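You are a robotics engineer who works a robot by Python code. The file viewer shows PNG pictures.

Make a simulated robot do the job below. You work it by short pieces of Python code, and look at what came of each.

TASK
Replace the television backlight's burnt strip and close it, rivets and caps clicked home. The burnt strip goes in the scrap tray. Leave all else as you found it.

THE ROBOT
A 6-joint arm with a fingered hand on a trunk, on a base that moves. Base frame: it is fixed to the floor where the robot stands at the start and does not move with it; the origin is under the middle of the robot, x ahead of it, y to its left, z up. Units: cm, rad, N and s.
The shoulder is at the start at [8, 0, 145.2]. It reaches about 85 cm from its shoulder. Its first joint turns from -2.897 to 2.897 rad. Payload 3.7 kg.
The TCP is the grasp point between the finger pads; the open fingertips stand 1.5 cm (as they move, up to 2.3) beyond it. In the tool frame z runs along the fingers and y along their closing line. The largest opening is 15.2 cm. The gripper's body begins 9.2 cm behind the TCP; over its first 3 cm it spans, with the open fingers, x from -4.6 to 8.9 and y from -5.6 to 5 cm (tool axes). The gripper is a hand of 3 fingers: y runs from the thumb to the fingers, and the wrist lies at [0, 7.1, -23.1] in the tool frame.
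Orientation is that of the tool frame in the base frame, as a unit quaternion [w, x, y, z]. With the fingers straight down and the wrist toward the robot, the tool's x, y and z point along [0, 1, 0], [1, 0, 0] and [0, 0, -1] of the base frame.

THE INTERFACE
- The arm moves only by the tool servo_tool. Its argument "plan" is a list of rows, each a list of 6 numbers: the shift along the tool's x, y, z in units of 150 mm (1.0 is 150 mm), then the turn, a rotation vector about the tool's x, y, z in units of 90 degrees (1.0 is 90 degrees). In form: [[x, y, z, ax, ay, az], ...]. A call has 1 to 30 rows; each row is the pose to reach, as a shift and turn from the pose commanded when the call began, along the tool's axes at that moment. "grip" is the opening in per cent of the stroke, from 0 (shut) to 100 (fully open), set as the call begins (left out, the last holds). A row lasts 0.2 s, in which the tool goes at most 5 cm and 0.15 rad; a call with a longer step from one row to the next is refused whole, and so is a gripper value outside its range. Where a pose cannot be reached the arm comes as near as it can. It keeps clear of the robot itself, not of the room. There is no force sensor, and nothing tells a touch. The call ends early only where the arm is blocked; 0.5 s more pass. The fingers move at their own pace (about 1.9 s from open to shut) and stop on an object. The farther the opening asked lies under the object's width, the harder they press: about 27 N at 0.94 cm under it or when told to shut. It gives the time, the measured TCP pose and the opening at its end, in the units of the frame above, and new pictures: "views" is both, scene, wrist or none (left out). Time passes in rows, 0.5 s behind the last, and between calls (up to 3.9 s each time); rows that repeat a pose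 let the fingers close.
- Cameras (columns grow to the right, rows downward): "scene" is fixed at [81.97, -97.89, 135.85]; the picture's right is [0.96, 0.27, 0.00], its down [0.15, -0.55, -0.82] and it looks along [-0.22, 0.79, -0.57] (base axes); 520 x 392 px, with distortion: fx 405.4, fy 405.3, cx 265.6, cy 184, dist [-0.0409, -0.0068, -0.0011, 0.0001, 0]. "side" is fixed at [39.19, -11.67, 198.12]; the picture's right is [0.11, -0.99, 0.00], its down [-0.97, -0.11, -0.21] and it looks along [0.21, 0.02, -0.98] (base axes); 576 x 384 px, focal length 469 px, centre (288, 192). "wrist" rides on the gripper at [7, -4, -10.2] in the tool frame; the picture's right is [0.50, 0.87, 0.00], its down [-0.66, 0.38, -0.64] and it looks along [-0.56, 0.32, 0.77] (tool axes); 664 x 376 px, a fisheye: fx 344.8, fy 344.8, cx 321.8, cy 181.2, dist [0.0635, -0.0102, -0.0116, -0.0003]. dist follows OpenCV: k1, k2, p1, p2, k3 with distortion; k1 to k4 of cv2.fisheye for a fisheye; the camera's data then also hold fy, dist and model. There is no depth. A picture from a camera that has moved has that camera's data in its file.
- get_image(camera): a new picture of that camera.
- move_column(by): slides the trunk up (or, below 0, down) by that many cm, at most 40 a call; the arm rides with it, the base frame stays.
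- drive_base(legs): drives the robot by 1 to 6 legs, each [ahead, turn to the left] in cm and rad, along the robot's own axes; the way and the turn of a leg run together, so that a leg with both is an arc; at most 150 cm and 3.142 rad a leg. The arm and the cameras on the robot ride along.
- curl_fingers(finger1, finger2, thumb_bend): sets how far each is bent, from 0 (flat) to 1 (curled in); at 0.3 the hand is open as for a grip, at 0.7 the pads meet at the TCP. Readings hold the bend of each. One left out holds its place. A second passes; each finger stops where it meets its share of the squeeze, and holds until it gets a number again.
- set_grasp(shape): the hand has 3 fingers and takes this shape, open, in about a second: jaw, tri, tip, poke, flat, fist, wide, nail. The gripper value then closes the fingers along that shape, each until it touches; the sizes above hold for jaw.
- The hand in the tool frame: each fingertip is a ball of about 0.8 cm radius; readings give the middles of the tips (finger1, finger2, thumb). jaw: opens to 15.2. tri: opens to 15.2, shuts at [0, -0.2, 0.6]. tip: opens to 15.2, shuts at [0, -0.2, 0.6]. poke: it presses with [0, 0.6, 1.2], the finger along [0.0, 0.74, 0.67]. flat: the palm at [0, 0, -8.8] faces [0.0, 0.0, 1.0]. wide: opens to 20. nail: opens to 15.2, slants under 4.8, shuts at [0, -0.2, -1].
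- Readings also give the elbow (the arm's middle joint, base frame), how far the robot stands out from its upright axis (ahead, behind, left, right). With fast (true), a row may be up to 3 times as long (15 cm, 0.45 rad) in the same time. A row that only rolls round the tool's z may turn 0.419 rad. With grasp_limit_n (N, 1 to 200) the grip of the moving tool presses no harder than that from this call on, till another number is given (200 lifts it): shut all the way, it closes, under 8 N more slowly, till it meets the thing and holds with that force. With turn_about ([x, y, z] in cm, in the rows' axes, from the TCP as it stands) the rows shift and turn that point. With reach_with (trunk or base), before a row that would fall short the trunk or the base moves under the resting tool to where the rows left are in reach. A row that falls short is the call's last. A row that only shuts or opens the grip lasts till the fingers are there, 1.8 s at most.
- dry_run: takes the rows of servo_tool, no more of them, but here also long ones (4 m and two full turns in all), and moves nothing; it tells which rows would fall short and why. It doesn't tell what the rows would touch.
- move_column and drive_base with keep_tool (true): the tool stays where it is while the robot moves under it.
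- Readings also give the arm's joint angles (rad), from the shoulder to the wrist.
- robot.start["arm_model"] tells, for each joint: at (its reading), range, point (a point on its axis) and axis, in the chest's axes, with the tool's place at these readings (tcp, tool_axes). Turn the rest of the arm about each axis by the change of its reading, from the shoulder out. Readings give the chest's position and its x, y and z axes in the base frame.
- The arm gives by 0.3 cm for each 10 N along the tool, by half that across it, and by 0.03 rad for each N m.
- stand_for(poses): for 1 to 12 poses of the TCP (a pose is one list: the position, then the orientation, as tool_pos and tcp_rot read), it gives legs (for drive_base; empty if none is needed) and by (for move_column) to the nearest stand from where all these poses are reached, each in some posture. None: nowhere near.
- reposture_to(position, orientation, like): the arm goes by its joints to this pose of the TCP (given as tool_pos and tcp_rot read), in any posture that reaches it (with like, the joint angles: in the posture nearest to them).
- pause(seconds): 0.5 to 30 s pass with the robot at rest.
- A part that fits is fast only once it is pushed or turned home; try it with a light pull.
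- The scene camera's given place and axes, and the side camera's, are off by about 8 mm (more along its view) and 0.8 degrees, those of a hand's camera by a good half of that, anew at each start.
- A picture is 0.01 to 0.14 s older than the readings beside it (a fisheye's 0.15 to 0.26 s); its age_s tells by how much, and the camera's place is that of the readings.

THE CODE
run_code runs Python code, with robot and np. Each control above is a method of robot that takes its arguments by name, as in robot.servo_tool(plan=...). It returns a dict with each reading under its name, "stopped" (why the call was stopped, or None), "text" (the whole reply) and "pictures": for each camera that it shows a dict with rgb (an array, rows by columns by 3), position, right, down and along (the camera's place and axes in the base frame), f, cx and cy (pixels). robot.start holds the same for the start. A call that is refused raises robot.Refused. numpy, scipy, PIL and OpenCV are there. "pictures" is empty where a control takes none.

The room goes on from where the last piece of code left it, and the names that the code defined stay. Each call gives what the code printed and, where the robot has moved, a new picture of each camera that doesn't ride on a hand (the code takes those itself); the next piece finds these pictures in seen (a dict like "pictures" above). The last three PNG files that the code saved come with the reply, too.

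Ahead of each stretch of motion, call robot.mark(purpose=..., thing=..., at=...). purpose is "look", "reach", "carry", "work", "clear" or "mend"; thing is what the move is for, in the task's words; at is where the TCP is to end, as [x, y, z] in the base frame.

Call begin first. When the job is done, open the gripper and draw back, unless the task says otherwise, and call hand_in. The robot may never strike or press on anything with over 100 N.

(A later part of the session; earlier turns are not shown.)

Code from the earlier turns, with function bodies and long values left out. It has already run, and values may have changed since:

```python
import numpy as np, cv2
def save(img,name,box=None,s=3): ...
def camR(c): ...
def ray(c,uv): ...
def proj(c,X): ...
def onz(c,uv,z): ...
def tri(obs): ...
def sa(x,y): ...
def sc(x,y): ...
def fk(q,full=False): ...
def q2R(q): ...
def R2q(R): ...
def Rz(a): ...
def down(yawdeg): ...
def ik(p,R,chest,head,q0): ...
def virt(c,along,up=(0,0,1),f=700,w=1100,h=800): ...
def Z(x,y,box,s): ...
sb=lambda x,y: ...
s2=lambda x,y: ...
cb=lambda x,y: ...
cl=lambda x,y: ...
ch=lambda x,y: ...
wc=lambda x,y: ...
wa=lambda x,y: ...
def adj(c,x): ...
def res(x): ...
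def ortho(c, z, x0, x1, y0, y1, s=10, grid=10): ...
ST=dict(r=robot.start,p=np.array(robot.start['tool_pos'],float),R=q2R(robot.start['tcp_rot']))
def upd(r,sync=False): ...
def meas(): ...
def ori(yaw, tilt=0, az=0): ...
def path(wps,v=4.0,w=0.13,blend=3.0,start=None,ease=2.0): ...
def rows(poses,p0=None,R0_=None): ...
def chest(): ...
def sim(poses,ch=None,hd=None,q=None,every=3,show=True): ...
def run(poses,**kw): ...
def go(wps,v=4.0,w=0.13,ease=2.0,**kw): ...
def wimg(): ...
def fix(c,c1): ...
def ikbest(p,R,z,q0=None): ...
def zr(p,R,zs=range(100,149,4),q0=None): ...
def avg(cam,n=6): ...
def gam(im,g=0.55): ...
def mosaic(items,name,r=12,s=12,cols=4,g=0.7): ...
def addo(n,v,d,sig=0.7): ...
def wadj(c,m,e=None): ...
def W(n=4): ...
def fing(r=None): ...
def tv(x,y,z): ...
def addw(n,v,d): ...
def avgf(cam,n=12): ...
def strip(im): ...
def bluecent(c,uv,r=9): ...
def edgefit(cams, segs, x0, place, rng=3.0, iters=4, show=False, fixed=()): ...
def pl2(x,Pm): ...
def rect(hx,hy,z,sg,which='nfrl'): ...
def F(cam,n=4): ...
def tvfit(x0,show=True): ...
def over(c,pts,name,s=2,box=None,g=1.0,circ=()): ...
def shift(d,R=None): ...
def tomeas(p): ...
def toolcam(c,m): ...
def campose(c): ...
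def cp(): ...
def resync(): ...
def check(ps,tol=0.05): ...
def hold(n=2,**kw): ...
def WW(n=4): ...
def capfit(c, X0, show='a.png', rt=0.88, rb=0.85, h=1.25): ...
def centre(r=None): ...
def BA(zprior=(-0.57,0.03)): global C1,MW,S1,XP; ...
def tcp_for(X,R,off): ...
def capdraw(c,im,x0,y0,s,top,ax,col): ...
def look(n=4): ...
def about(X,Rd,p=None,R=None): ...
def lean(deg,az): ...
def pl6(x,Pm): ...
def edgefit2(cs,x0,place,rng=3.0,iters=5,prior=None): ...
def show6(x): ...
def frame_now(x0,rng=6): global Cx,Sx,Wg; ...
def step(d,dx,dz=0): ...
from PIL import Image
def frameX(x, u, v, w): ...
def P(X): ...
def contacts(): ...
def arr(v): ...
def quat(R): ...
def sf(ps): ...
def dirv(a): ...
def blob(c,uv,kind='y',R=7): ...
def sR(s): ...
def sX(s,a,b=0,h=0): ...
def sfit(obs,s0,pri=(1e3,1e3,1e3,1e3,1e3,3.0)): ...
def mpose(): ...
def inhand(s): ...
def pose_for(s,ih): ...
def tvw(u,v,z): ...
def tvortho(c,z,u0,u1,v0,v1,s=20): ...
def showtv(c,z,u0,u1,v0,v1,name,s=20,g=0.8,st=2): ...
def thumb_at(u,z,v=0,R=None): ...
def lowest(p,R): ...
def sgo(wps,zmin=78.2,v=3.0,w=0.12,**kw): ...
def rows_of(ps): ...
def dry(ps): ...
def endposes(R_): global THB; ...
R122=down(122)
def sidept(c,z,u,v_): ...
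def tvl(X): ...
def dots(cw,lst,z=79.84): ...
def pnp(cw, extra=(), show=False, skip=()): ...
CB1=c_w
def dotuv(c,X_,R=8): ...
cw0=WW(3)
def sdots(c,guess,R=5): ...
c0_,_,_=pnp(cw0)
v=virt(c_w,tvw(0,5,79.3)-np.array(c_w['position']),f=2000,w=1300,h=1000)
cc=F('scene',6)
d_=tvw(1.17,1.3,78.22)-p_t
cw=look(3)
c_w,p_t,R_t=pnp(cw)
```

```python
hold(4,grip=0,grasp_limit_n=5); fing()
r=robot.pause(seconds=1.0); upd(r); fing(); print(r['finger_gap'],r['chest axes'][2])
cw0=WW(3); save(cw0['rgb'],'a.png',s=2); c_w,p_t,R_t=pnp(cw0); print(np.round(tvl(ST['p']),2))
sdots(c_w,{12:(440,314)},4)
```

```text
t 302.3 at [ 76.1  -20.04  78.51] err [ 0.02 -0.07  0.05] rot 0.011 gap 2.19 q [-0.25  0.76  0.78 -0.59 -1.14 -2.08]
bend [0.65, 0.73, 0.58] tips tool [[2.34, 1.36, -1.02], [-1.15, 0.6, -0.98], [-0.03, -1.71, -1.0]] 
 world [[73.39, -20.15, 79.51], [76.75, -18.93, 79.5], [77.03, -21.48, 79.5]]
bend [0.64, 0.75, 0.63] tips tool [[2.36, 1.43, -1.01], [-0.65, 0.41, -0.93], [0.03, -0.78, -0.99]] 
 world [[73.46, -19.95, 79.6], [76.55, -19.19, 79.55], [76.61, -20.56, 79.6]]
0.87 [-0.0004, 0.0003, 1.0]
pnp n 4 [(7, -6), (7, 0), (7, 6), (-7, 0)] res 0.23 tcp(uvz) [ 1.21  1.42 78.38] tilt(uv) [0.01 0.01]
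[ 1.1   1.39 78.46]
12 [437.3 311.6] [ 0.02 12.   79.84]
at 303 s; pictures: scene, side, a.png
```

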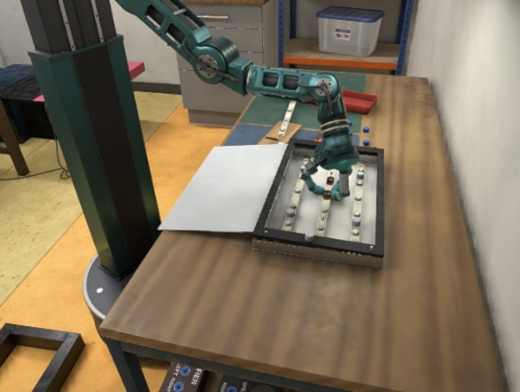

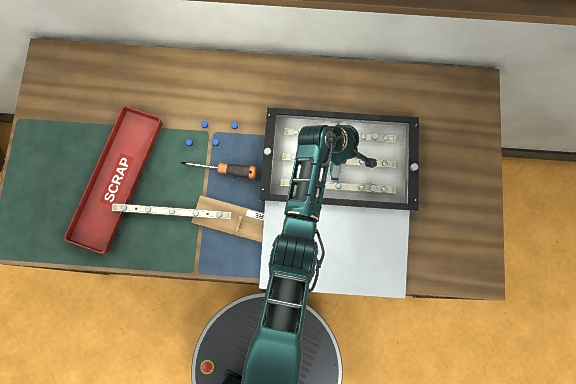

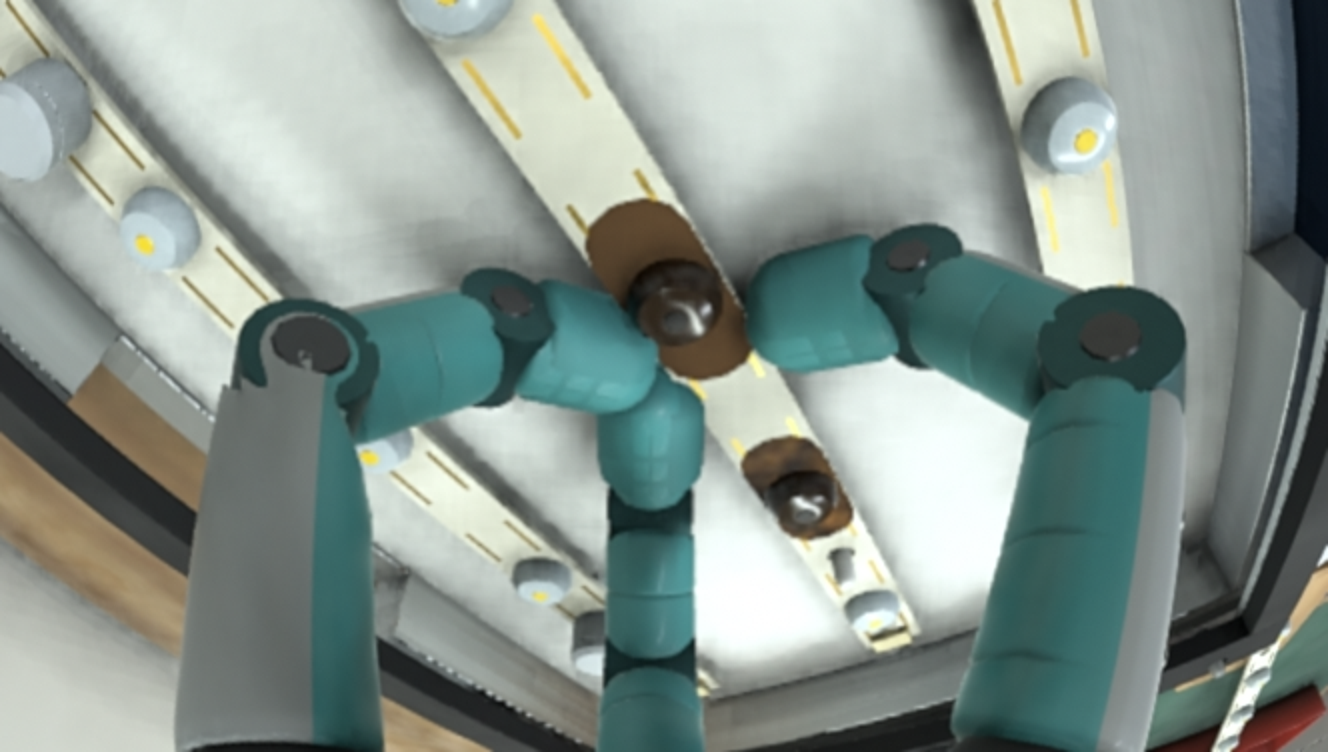

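```python
robot.mark(purpose="work",thing="burnt strip",at=[76.1,-20.0,80.5])
sgo([(ST['p']+dirv(2)*0.05+[0,0,0.7],ST['R'])],v=0.3,zmin=78)
cw=look(4); fing(); c_w,p_t,R_t=pnp(cw); print(ST['r']['chest axes'][2])
sdots(c_w,{12:(437,311)},5)
Image.fromarray(np.uint8(np.vstack([cw0['rgb'],cw['rgb']]))).resize((1062,1203),Image.BICUBIC).save('a.png')
```

```text
rows 5 lowest 81.67 end z-axis [ 0.  0. -1.]
t 304.5 at [ 76.12 -20.09  79.06] err [-0.01 -0.13 -0.1 ] rot 0.010 gap 0.85 q [-0.25  0.75  0.81 -0.58 -1.16 -2.09]
bend [0.66, 0.75, 0.9] tips tool [[2.18, 1.33, -1.04], [-0.61, 0.29, -0.99], [0.05, -0.69, -1.1]] 
 world [[73.58, -20.13, 80.09], [76.49, -19.52, 80.07], [76.46, -20.7, 80.17]]
pnp n 4 [(7, -6), (7, 0), (7, 6), (-7, 0)] res 0.09 tcp(uvz) [ 1.14  1.32 78.79] tilt(uv) [0.01 0.01]
[0.0002, 0.0, 1.0]
12 [439.9 309.9] [-0.18 12.   80.14]
at 305 s; pictures: scene, side, a.png
```

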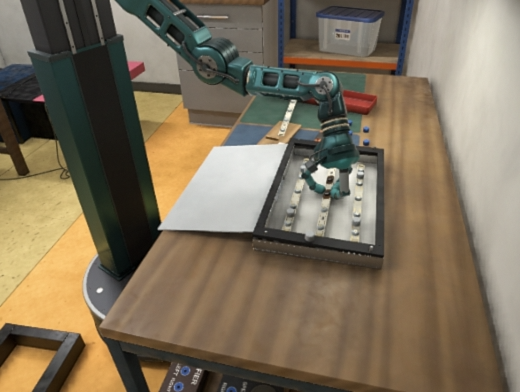

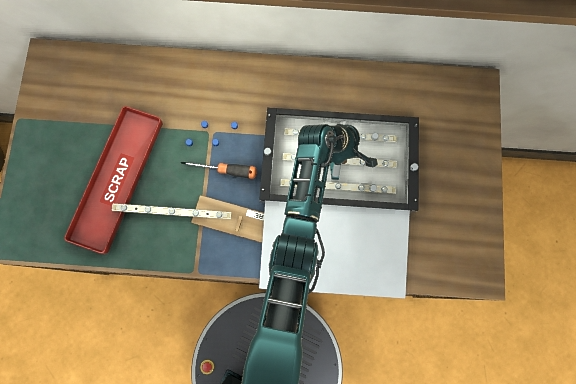

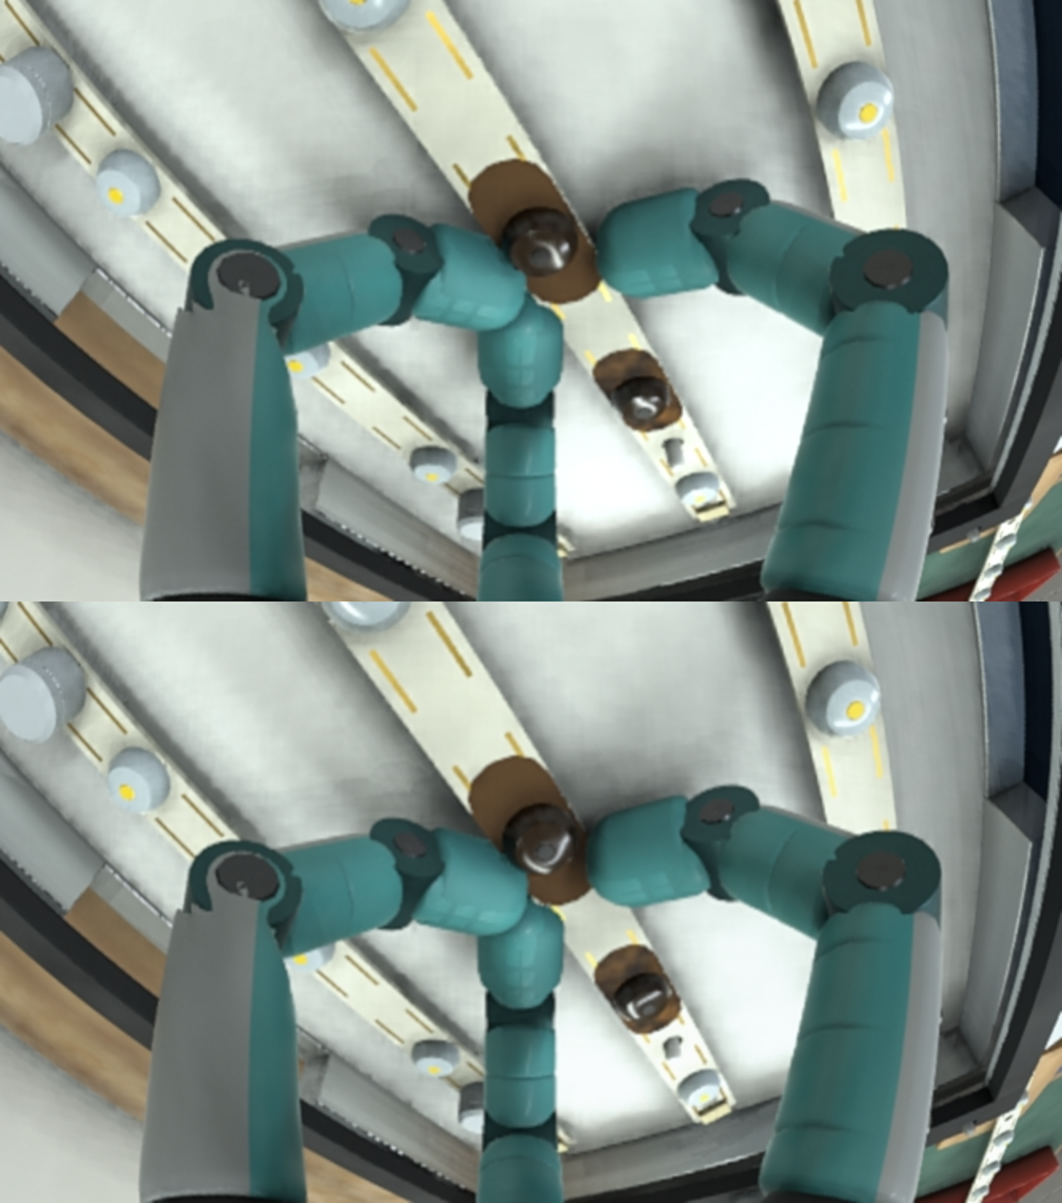

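```python
sgo([(ST['p']+dirv(2)*0.03+[0,0,1.3],ST['R'])],v=0.35,zmin=78)
cw1=look(4); fing(); c_w,p_t,R_t=pnp(cw1); print(ST['r']['chest axes'][2])
Image.fromarray(np.uint8(np.vstack([cw['rgb'],cw1['rgb']]))).resize((1062,1203),Image.BICUBIC).save('a.png')
cc=F('scene',6); save(gam(cc['rgb'],1.1),'b.png',s=10,box=(285,150,375,245))
```

```text
rows 6 lowest 82.39 end z-axis [ 0.  0. -1.]
t 306.5 at [ 76.11 -19.92  80.36] err [-0.05  0.04 -0.1 ] rot 0.010 gap 0.87 q [-0.25  0.75  0.88 -0.57 -1.21 -2.13]
bend [0.66, 0.75, 0.9] tips tool [[2.18, 1.33, -1.04], [-0.61, 0.29, -0.99], [0.02, -0.82, -1.0]] 
 world [[73.59, -19.97, 81.39], [76.5, -19.36, 81.37], [76.56, -20.63, 81.37]]
pnp n 3 [(7, -6), (7, 6), (-7, 0)] res 0.25 tcp(uvz) [ 1.21  1.32 80.25] tilt(uv) [0.01 0.01]
[0.0001, 0.0, 1.0]
at 307 s; pictures: scene, side, a.png, b.png
```

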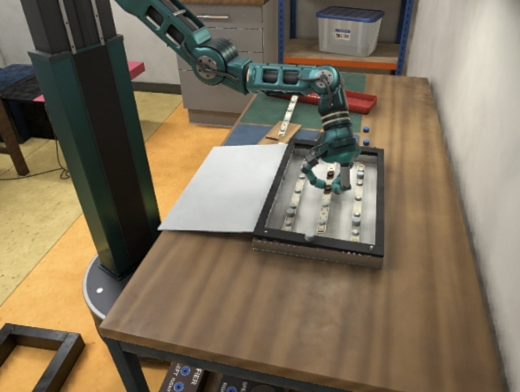

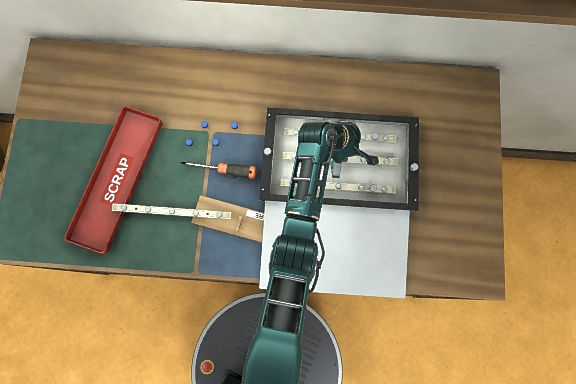

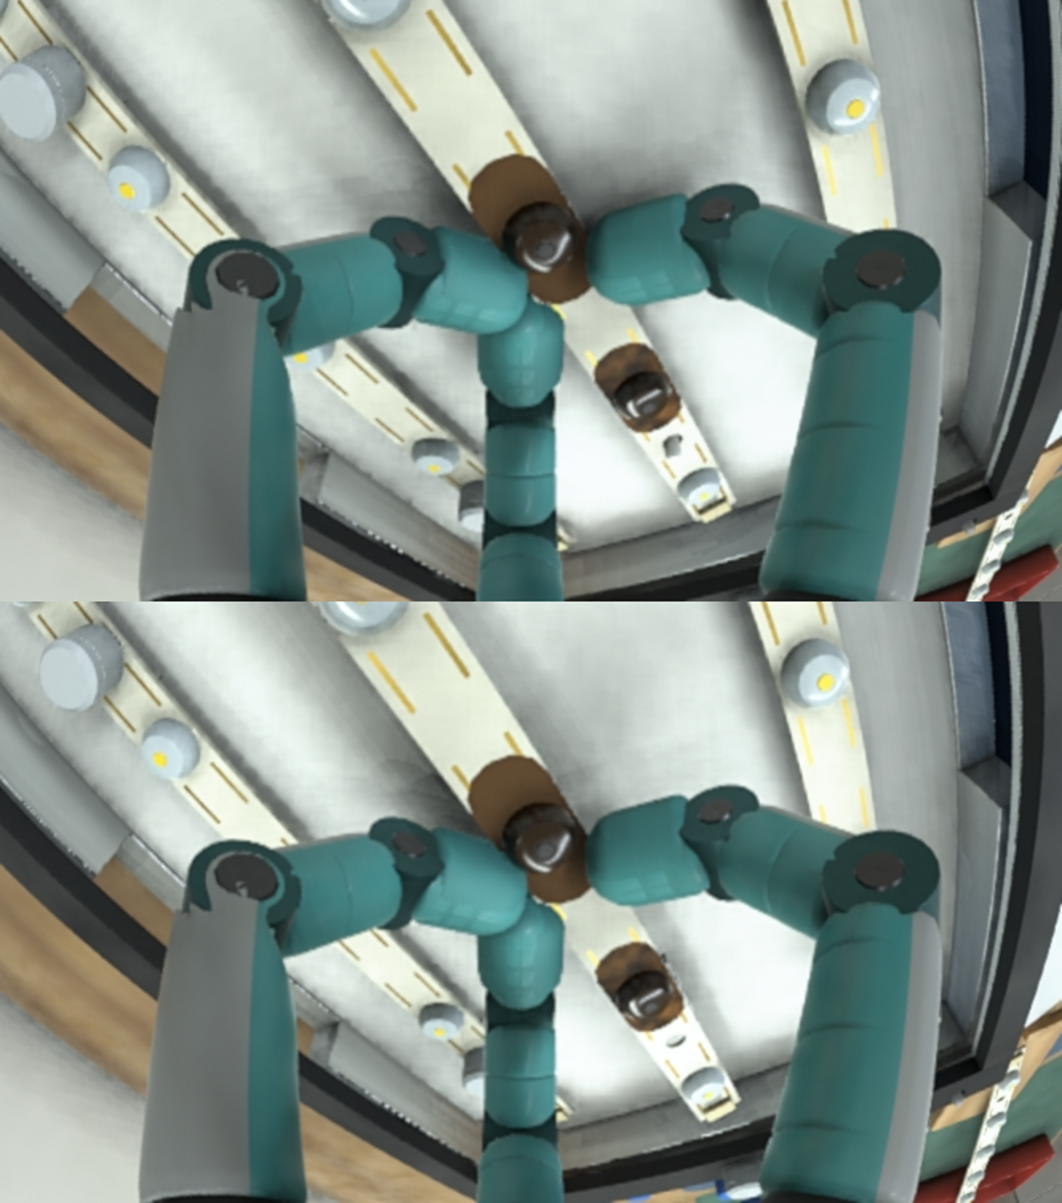

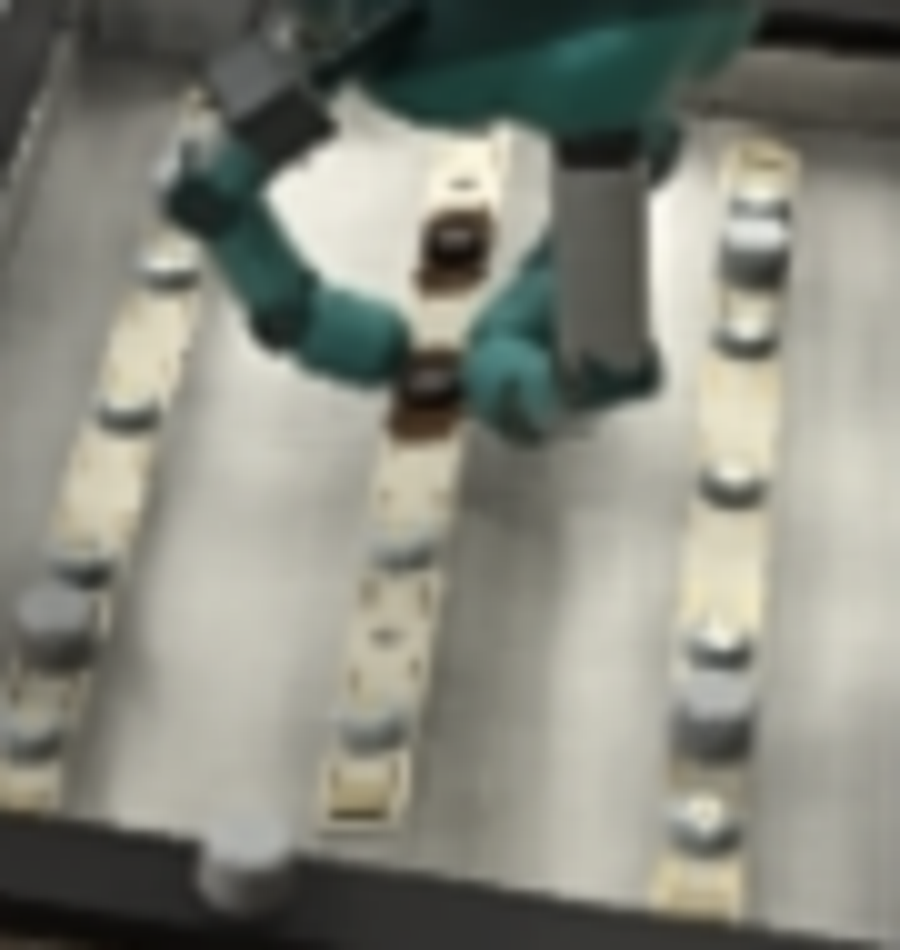

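```python
sb=np.r_[tvw(0,0,80.85),91.97,0,0]
IHB=(R_t.T@(sb[:3]-p_t),R_t.T@sR(sb))
TC=np.array([63.95,35.65,0]); st=np.r_[TC-1.5*dirv(-13)+0.25*dirv(77)+[0,0,78.8],167,0,0]
pt_,Rt_=pose_for(st,IHB); Rt_=down(197); print(pt_)
off=ST['p']-p_t
for dz in (0,4,8): zr(pt_+[0,0,dz],Rt_,zs=range(100,149,2))
w1=[(ST['p']+[0,0,5.0],R122),(np.array([69,8,86.5]),down(157)),(pt_+off+[0,0,8.2],Rt_)]
ps=path(w1,v=3.0,w=0.09); sim(ps); print(len(ps),dry(ps[:30])[:200])
for p,R in ps[::2]:
    c=p+R@IHB[0]; d=(R@IHB[1])[:,0]; print(np.round(c-15*d,1),np.round(c+15*d,1))
```

```text
[61.53 37.71 78.2 ]
[61.53 37.71 78.2 ] z 100 122 q [-1.26  1.18  0.96 -0.39 -1.54 -2.62] [-1.26  1.04  0.41 -0.49 -0.92 -2.32] elbow [40. 17. 90.]
[61.53 37.71 82.2 ] z 100 126 q [-1.26  1.26  0.94 -0.39 -1.6  -2.65] [-1.26  1.04  0.41 -0.49 -0.92 -2.32] elbow [41. 17. 93.]
[61.53 37.71 86.2 ] z 100 130 q [-1.26  1.35  0.89 -0.39 -1.63 -2.66] [-1.26  1.04  0.41 -0.49 -0.92 -2.32] elbow [41. 18. 96.]
0 [ 76.2 -20.   81.2] q [-0.26  0.75  0.91 -0.57 -1.24 -2.14] e0.00 dq0.03 el [ 46. -12. 106.] wr [ 72. -14. 104.]
3 [ 75.2 -16.4  85.6] q [-0.32  0.69  1.18 -0.54 -1.42 -2.27] e0.00 dq0.09 el [ 45. -10. 104.] wr [ 71. -11. 109.]
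6 [73.  -7.8 85.9] q [-0.48  0.61  1.36 -0.52 -1.49 -2.34] e0.00 dq0.06 el [ 43.  -7. 102.] wr [ 68.  -3. 109.]
9 [70.8  0.8 86.2] q [-0.65  0.57  1.44 -0.51 -1.52 -2.38] e0.00 dq0.06 el [ 41.  -3. 101.] wr [ 65.   5. 109.]
12 [68.7  9.3 86.5] q [-0.82  0.58  1.43 -0.5  -1.51 -2.39] e0.00 dq0.06 el [ 40.   0. 102.] wr [ 62.  12. 110.]
15 [66.5 17.9 86.5] q [-0.97  0.63  1.33 -0.48 -1.45 -2.41] e0.00 dq0.05 el [ 39.   4. 103.] wr [ 60.  19. 110.]
18 [64.3 26.5 86.6] q [-1.11  0.73  1.14 -0.46 -1.34 -2.42] e0.00 dq0.08 el [ 39.   8. 105.] wr [ 57.  26. 110.]
21 [62.2 35.  86.6] q [-1.23  0.9   0.79 -0.45 -1.15 -2.41] e0.00 dq0.15 el [ 39.  13. 110.] wr [ 55.  33. 110.]
23 [61.5 37.8 86.6] q [-1.26  1.    0.59 -0.45 -1.04 -2.39] e0.00 dq0.06 el [ 39.  15. 113.] wr [ 55.  36. 110.]
24 every row is in reach
fingertips at the last pose, as now bent (base frame): [[60.7, 35.2, 87.8], [60.8, 38.1, 87.7], [62.1, 37.9, 87.7]]
[ 75.4 -36.3  81.9] [74.5 -6.3 81.6]
[ 75.6 -35.2  85.9] [73.9 -5.2 85.6]
[ 76.1 -29.8  86.5] [71.  -0.2 86.2]
[ 76.6 -23.7  86.7] [67.9  5.  86.4]
[ 77.1 -17.5  86.9] [64.9  9.9 86.6]
[ 77.6 -11.   87.1] [62.  14.7 86.8]
[77.9 -4.2 87.3] [59.2 19.3 87. ]
[78.2  2.8 87.3] [56.5 23.6 87. ]
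[78.3 10.1 87.3] [54.  27.8 87. ]
[78.1 17.6 87.3] [51.7 31.9 87. ]
[77.7 25.2 87.4] [49.7 35.9 87.1]
[77.2 31.9 87.4] [48.1 39.3 87.1]
at 307 s; pictures: scene, side
```

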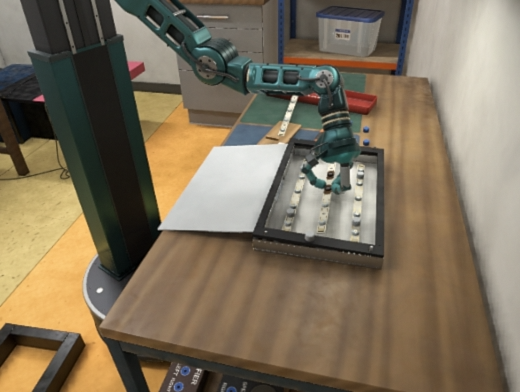

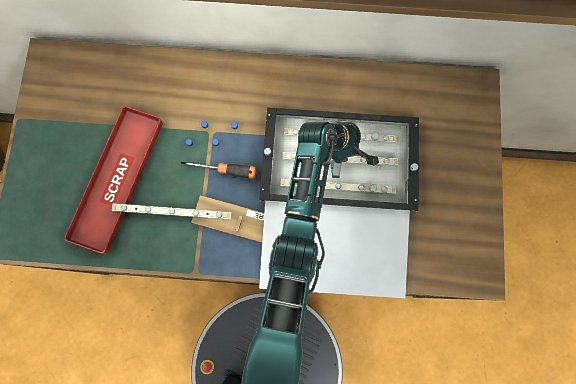

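```python
robot.mark(purpose="carry",thing="burnt strip",at=[61.5,37.7,78.3])
go([(ST['p']+[0,0,3.6],R122)],v=1.2)
w1=[(ST['p']+[-0.3,1.0,1.6],R122),(np.array([69,8,86.5]),down(157)),(pt_+off+[0,0,8.2],Rt_)]
sgo(w1,v=2.6,w=0.08)
cw=look(3); fing(); save(cw['rgb'],'a.png',s=2)
cs=F('side',4); cc=F('scene',4)
o=ortho(cs,81.0,42,88,20,50,s=22,grid=5); Image.fromarray(np.uint8(o)).save('b.png')
p,R=cp(); c=p+R@IHB[0]; d=(R@IHB[1])[:,0]; print(np.round(c,2),np.round(c-15*d,1),np.round(c+15*d,1))
over(cc,[c-15*d,c+15*d,c-15*d-[0,0,6],c+15*d-[0,0,6]],'c.png',s=7,box=(255,60,395,135))
```

```text
t 308.3 at [ 76.29 -20.1   84.  ] err [ 0.13 -0.14 -0.06] rot 0.010 gap 0.86 q [-0.25  0.75  1.01 -0.55 -1.33 -2.2 ]
rows 26 lowest 87.69 end z-axis [ 0.  0. -1.]
t 313.9 at [61.21 37.65 86.68] err [-0.29 -0.12  0.07] rot 0.006 gap 0.84 q [-1.26  0.97  0.65 -0.44 -1.07 -2.41]
bend [0.67, 0.75, 0.89] tips tool [[2.25, 1.21, -1.03], [-0.6, 0.3, -0.91], [0.02, -0.82, -1.0]] 
 world [[60.73, 35.09, 87.66], [60.75, 38.08, 87.56], [62.01, 37.82, 87.65]]
[62.39 36.18 87.26] [77.  32.8 87.4] [47.8 39.6 87.1]
at 314 s; pictures: scene, side, a.png, b.png, c.png
```

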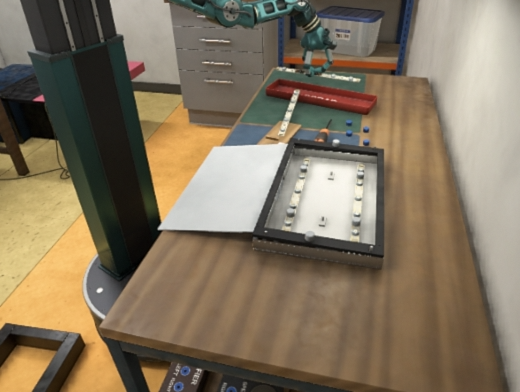

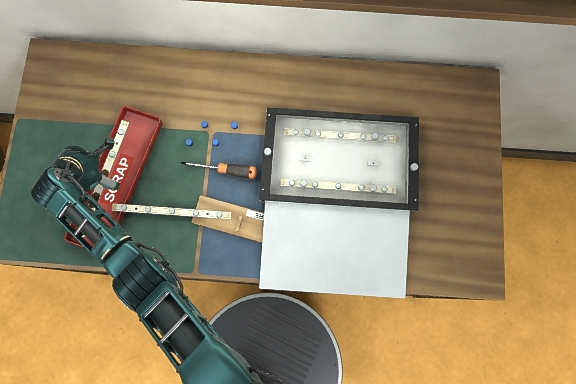

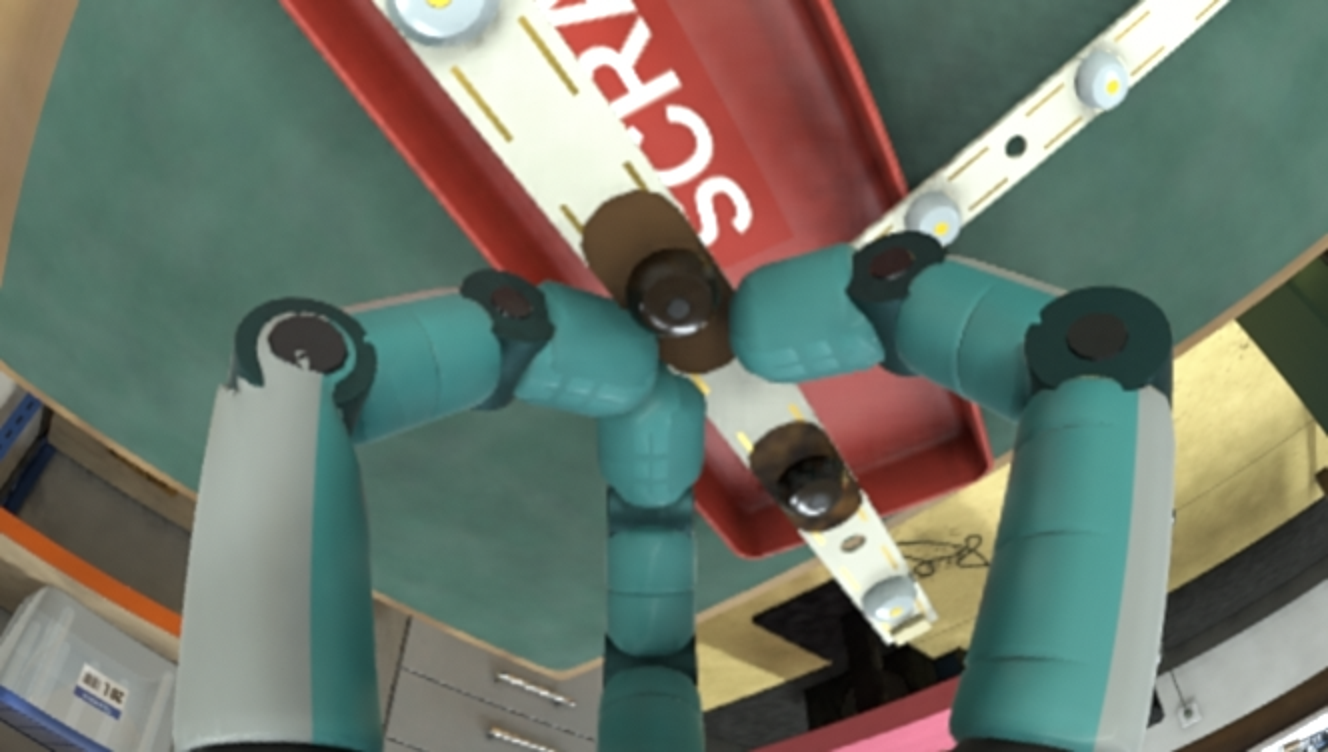

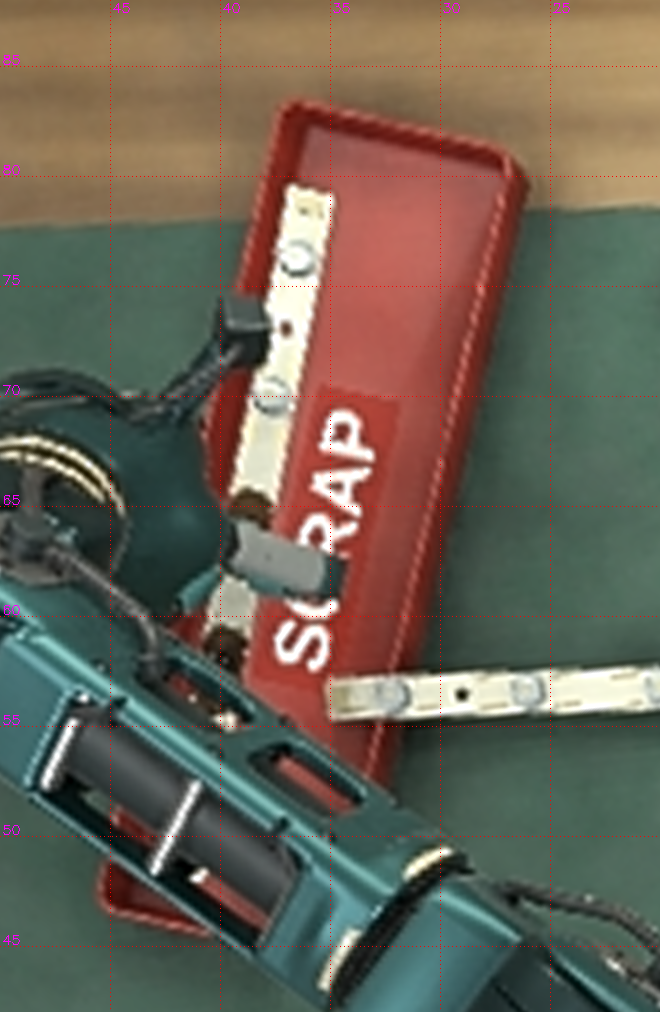

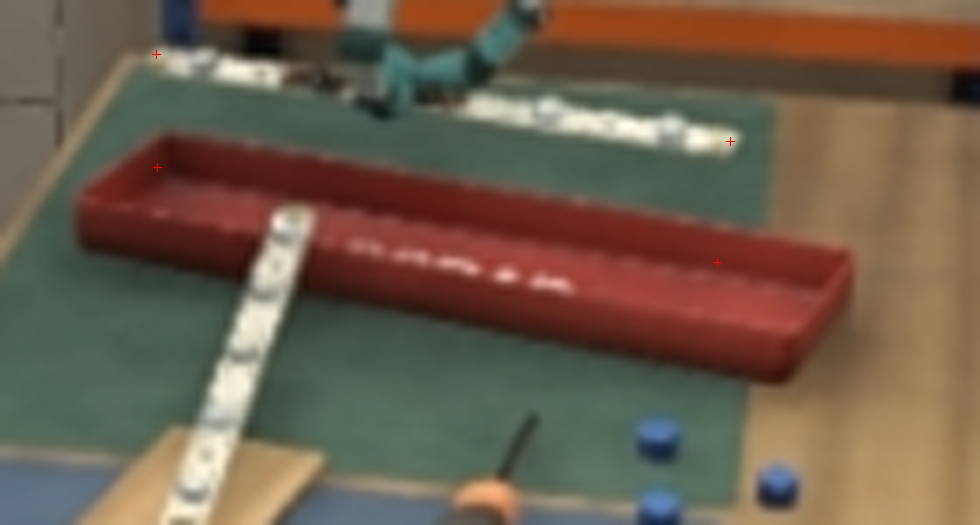

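```python
cs=F('side'); cc=F('scene'); cw=look()
print(type(cs), cs.keys() if isinstance(cs,dict) else None)
save(cs['rgb'],'a.png',s=2); save(cc['rgb'],'b.png',s=2); save(cw['rgb'],'c.png',s=2)
import dis
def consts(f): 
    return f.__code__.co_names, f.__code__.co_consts
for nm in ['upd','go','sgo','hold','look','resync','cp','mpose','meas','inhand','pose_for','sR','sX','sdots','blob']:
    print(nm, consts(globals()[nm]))
```

```text
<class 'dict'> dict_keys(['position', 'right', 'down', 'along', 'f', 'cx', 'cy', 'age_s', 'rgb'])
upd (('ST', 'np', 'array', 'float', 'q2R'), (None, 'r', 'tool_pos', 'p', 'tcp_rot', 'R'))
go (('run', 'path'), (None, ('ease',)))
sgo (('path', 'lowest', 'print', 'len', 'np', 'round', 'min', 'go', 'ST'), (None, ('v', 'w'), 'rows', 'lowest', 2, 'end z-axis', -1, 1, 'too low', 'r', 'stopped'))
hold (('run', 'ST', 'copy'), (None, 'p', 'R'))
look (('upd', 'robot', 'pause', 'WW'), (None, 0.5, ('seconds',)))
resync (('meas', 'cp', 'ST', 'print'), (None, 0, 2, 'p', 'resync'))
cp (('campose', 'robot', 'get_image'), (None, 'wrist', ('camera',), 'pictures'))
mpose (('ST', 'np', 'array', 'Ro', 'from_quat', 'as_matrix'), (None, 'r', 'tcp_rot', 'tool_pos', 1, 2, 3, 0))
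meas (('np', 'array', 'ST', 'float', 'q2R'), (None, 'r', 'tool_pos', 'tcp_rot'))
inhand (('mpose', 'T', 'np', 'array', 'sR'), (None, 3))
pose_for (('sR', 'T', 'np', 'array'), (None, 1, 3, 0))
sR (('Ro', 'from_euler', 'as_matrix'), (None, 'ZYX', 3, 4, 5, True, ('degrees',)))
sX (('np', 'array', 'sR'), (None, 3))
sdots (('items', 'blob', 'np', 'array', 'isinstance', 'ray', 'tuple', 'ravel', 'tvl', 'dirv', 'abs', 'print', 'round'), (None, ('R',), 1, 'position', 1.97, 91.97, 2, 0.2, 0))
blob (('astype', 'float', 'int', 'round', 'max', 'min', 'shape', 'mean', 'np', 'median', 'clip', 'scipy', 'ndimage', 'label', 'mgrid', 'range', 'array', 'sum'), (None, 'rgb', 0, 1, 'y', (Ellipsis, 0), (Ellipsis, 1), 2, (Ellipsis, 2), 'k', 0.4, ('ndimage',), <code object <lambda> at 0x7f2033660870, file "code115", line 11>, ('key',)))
at 315 s; pictures: scene, side, a.png, b.png, c.png
```

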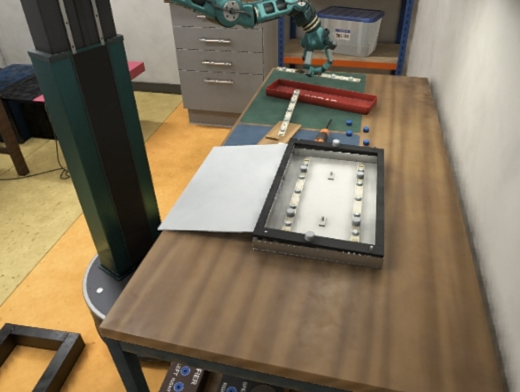

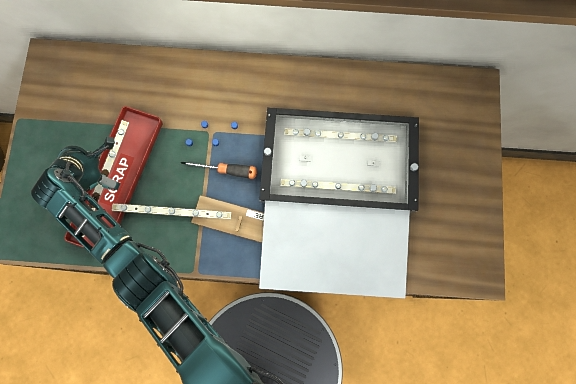

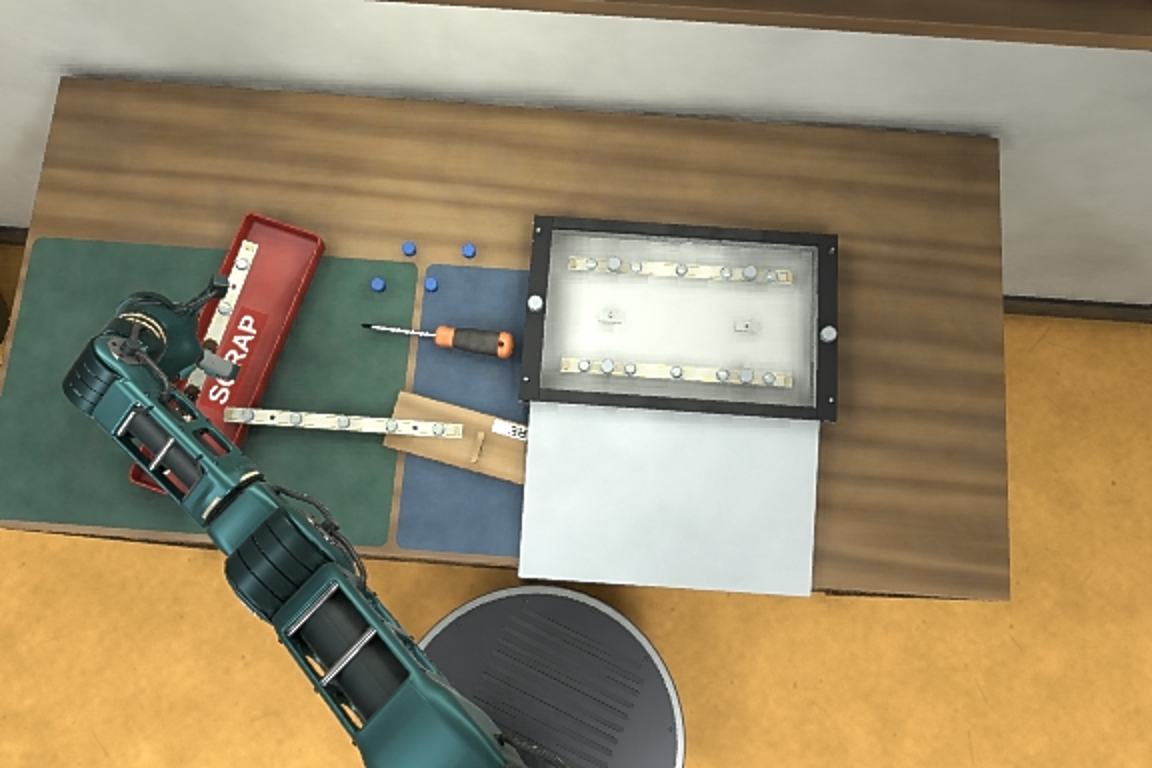

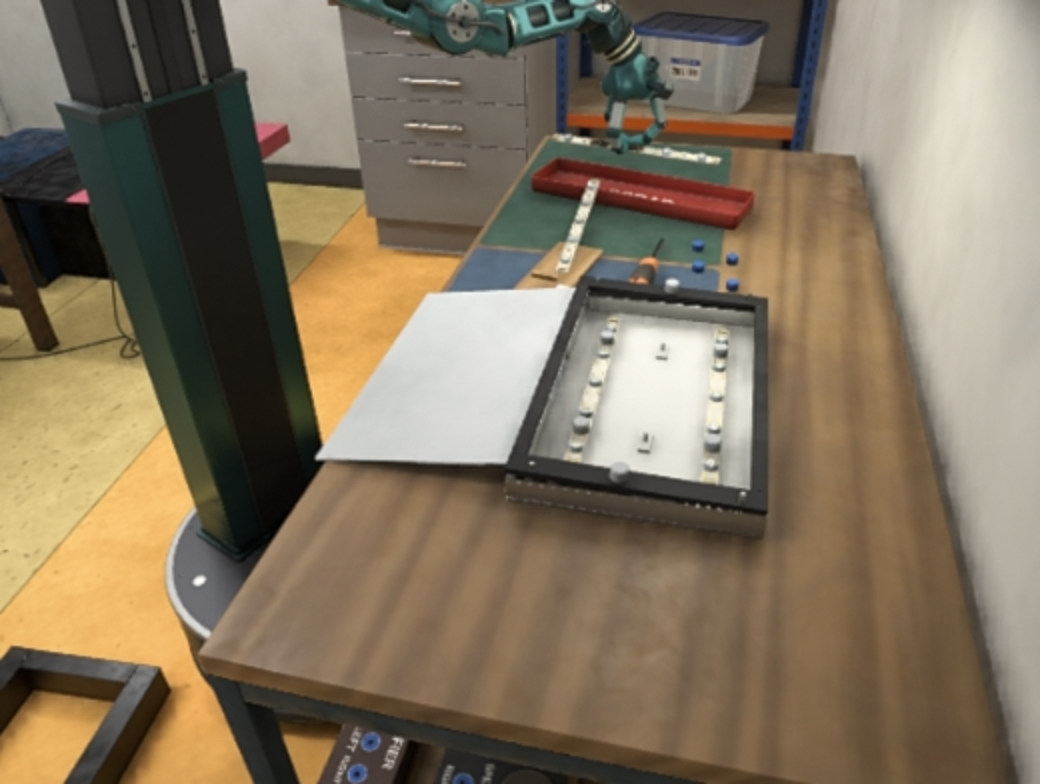

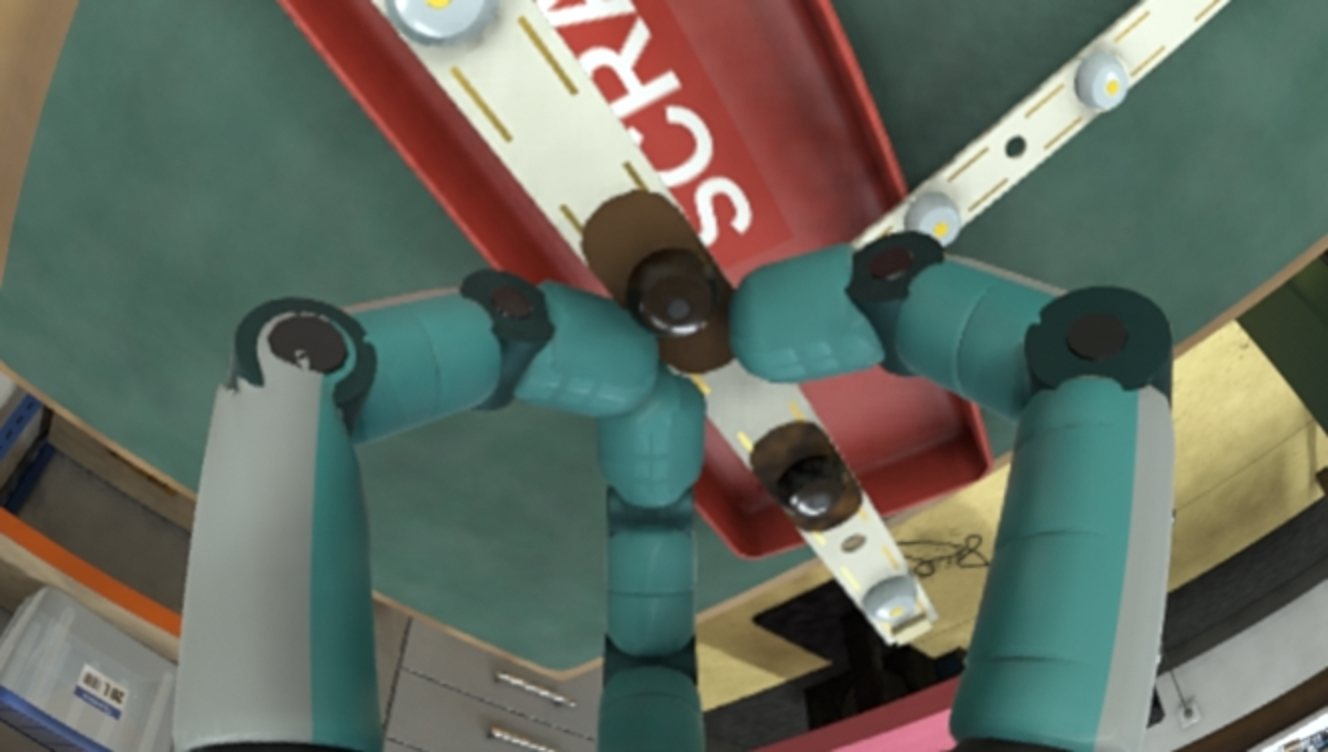

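```python
Rkeep=ST['R'].copy(); pkeep=ST['p'].copy()
robot.mark(purpose='carry',thing='burnt strip',at=[61.3,37.7,78.3])
r=robot.move_column(by=-8.3)
upd(r,True); ST['R']=Rkeep
print(r['text'])
cw=look(); save(cw['rgb'],'c.png',s=2)
cc=F('scene'); save(cc['rgb'],'b.png',box=(250,40,400,140),s=7)
```

```text
time_s: 316.6
tool_pos: [61.33, 37.7, 78.58]
tcp_rot: [-0.003, 0.805, -0.593, -0.001]
finger_gap: 0.84
shape: nail
bend: [0.67, 0.75, 0.89]
fingertips: [[2.11, 1.26, -1.07], [-0.6, 0.3, -0.91], [0.02, -0.82, -1.0]]
joint angles: [-1.262, 0.974, 0.0, 0.653, -0.442, -1.068, -2.412]
elbow: [38.36, 14.51, 103.52]
trunk travel left (down, up): [-55.8, 28.2]
robot x, y, heading: [12.68, -7.19, -0.344]
stands out: [41.1, 26.8, 63.4, 30.4]
chest position: [12.84, -6.96, 119.75]
chest axes: [[0.9431, -0.3324, 0.0001], [0.3324, 0.9431, 0.0], [0.0, 0.0, 1.0]]
at 317 s; pictures: scene, side, c.png, b.png
```

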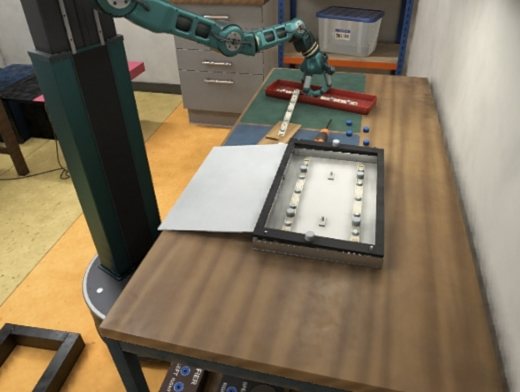

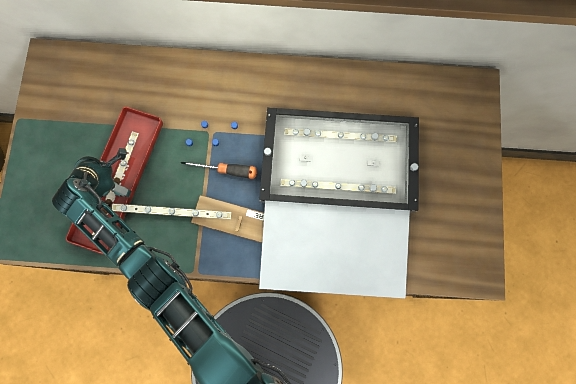

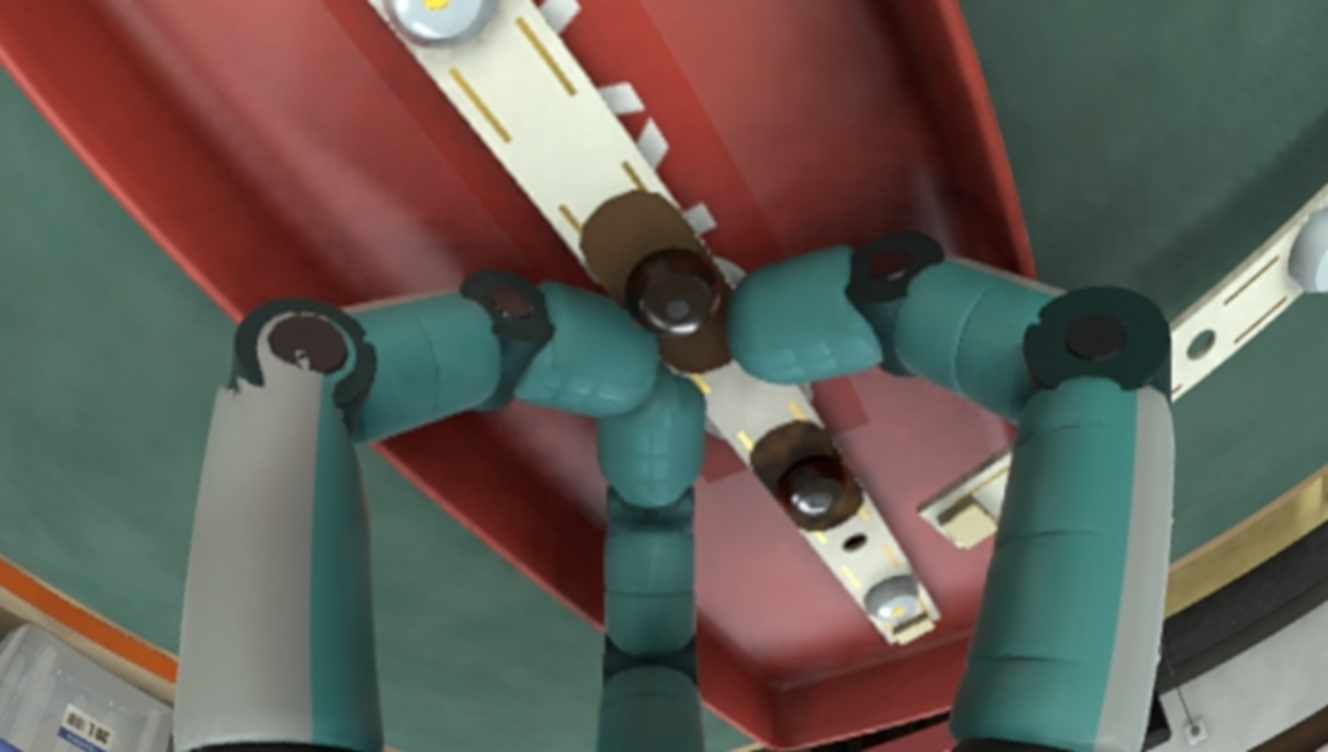

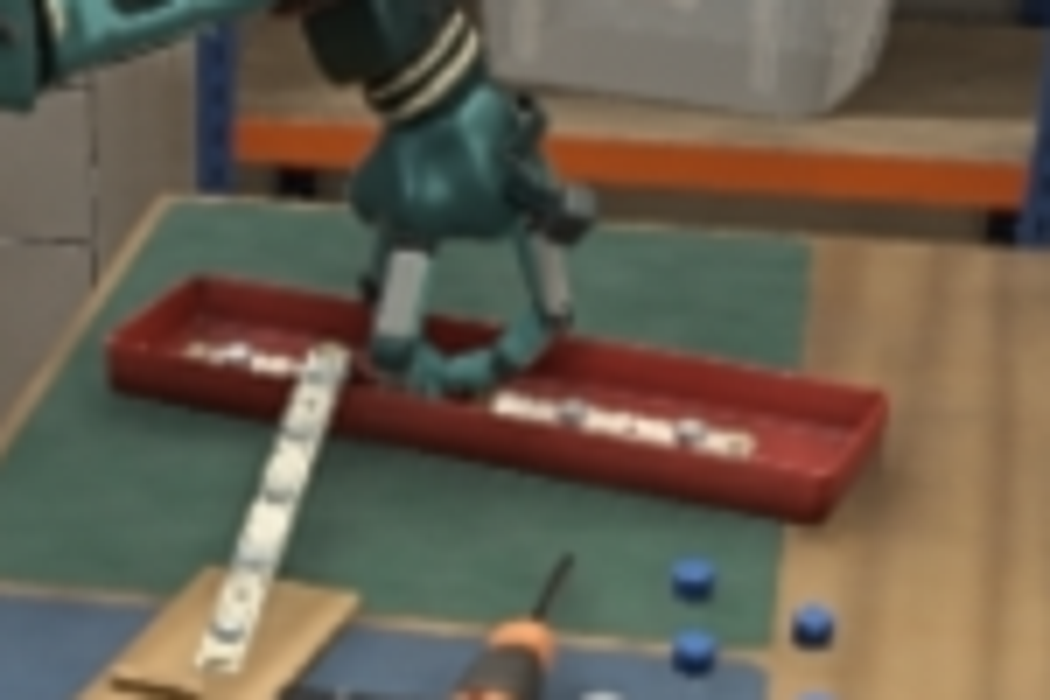

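```python
print(ST['p'])
p=ST['p'].copy(); p[2]-=0.3
go([(p,ST['R'])],v=1.0)
robot.mark(purpose='clear',thing='burnt strip',at=[61.3,37.7,86.7])
hold(3,grip=23)
print(ST['r']['tool_pos'],ST['r']['fingertips'])
cw=look(); save(cw['rgb'],'c.png',s=2)
```

```text
[61.33 37.7  78.58]
t 317.7 at [61.29 37.67 78.32] err [-0.04 -0.03  0.04] rot 0.006 gap 0.83 q [-1.26  0.98  0.64 -0.45 -1.06 -2.41]
t 319.3 at [61.28 37.65 78.29] err [-0.05 -0.05  0.01] rot 0.005 gap 3.54 q [-1.26  0.98  0.64 -0.45 -1.06 -2.41]
[61.28, 37.65, 78.29] [[2.25, 1.27, -1.08], [-2.26, 1.35, -1.02], [-0.02, -2.63, -0.97]]
at 320 s; pictures: scene, side, c.png
```

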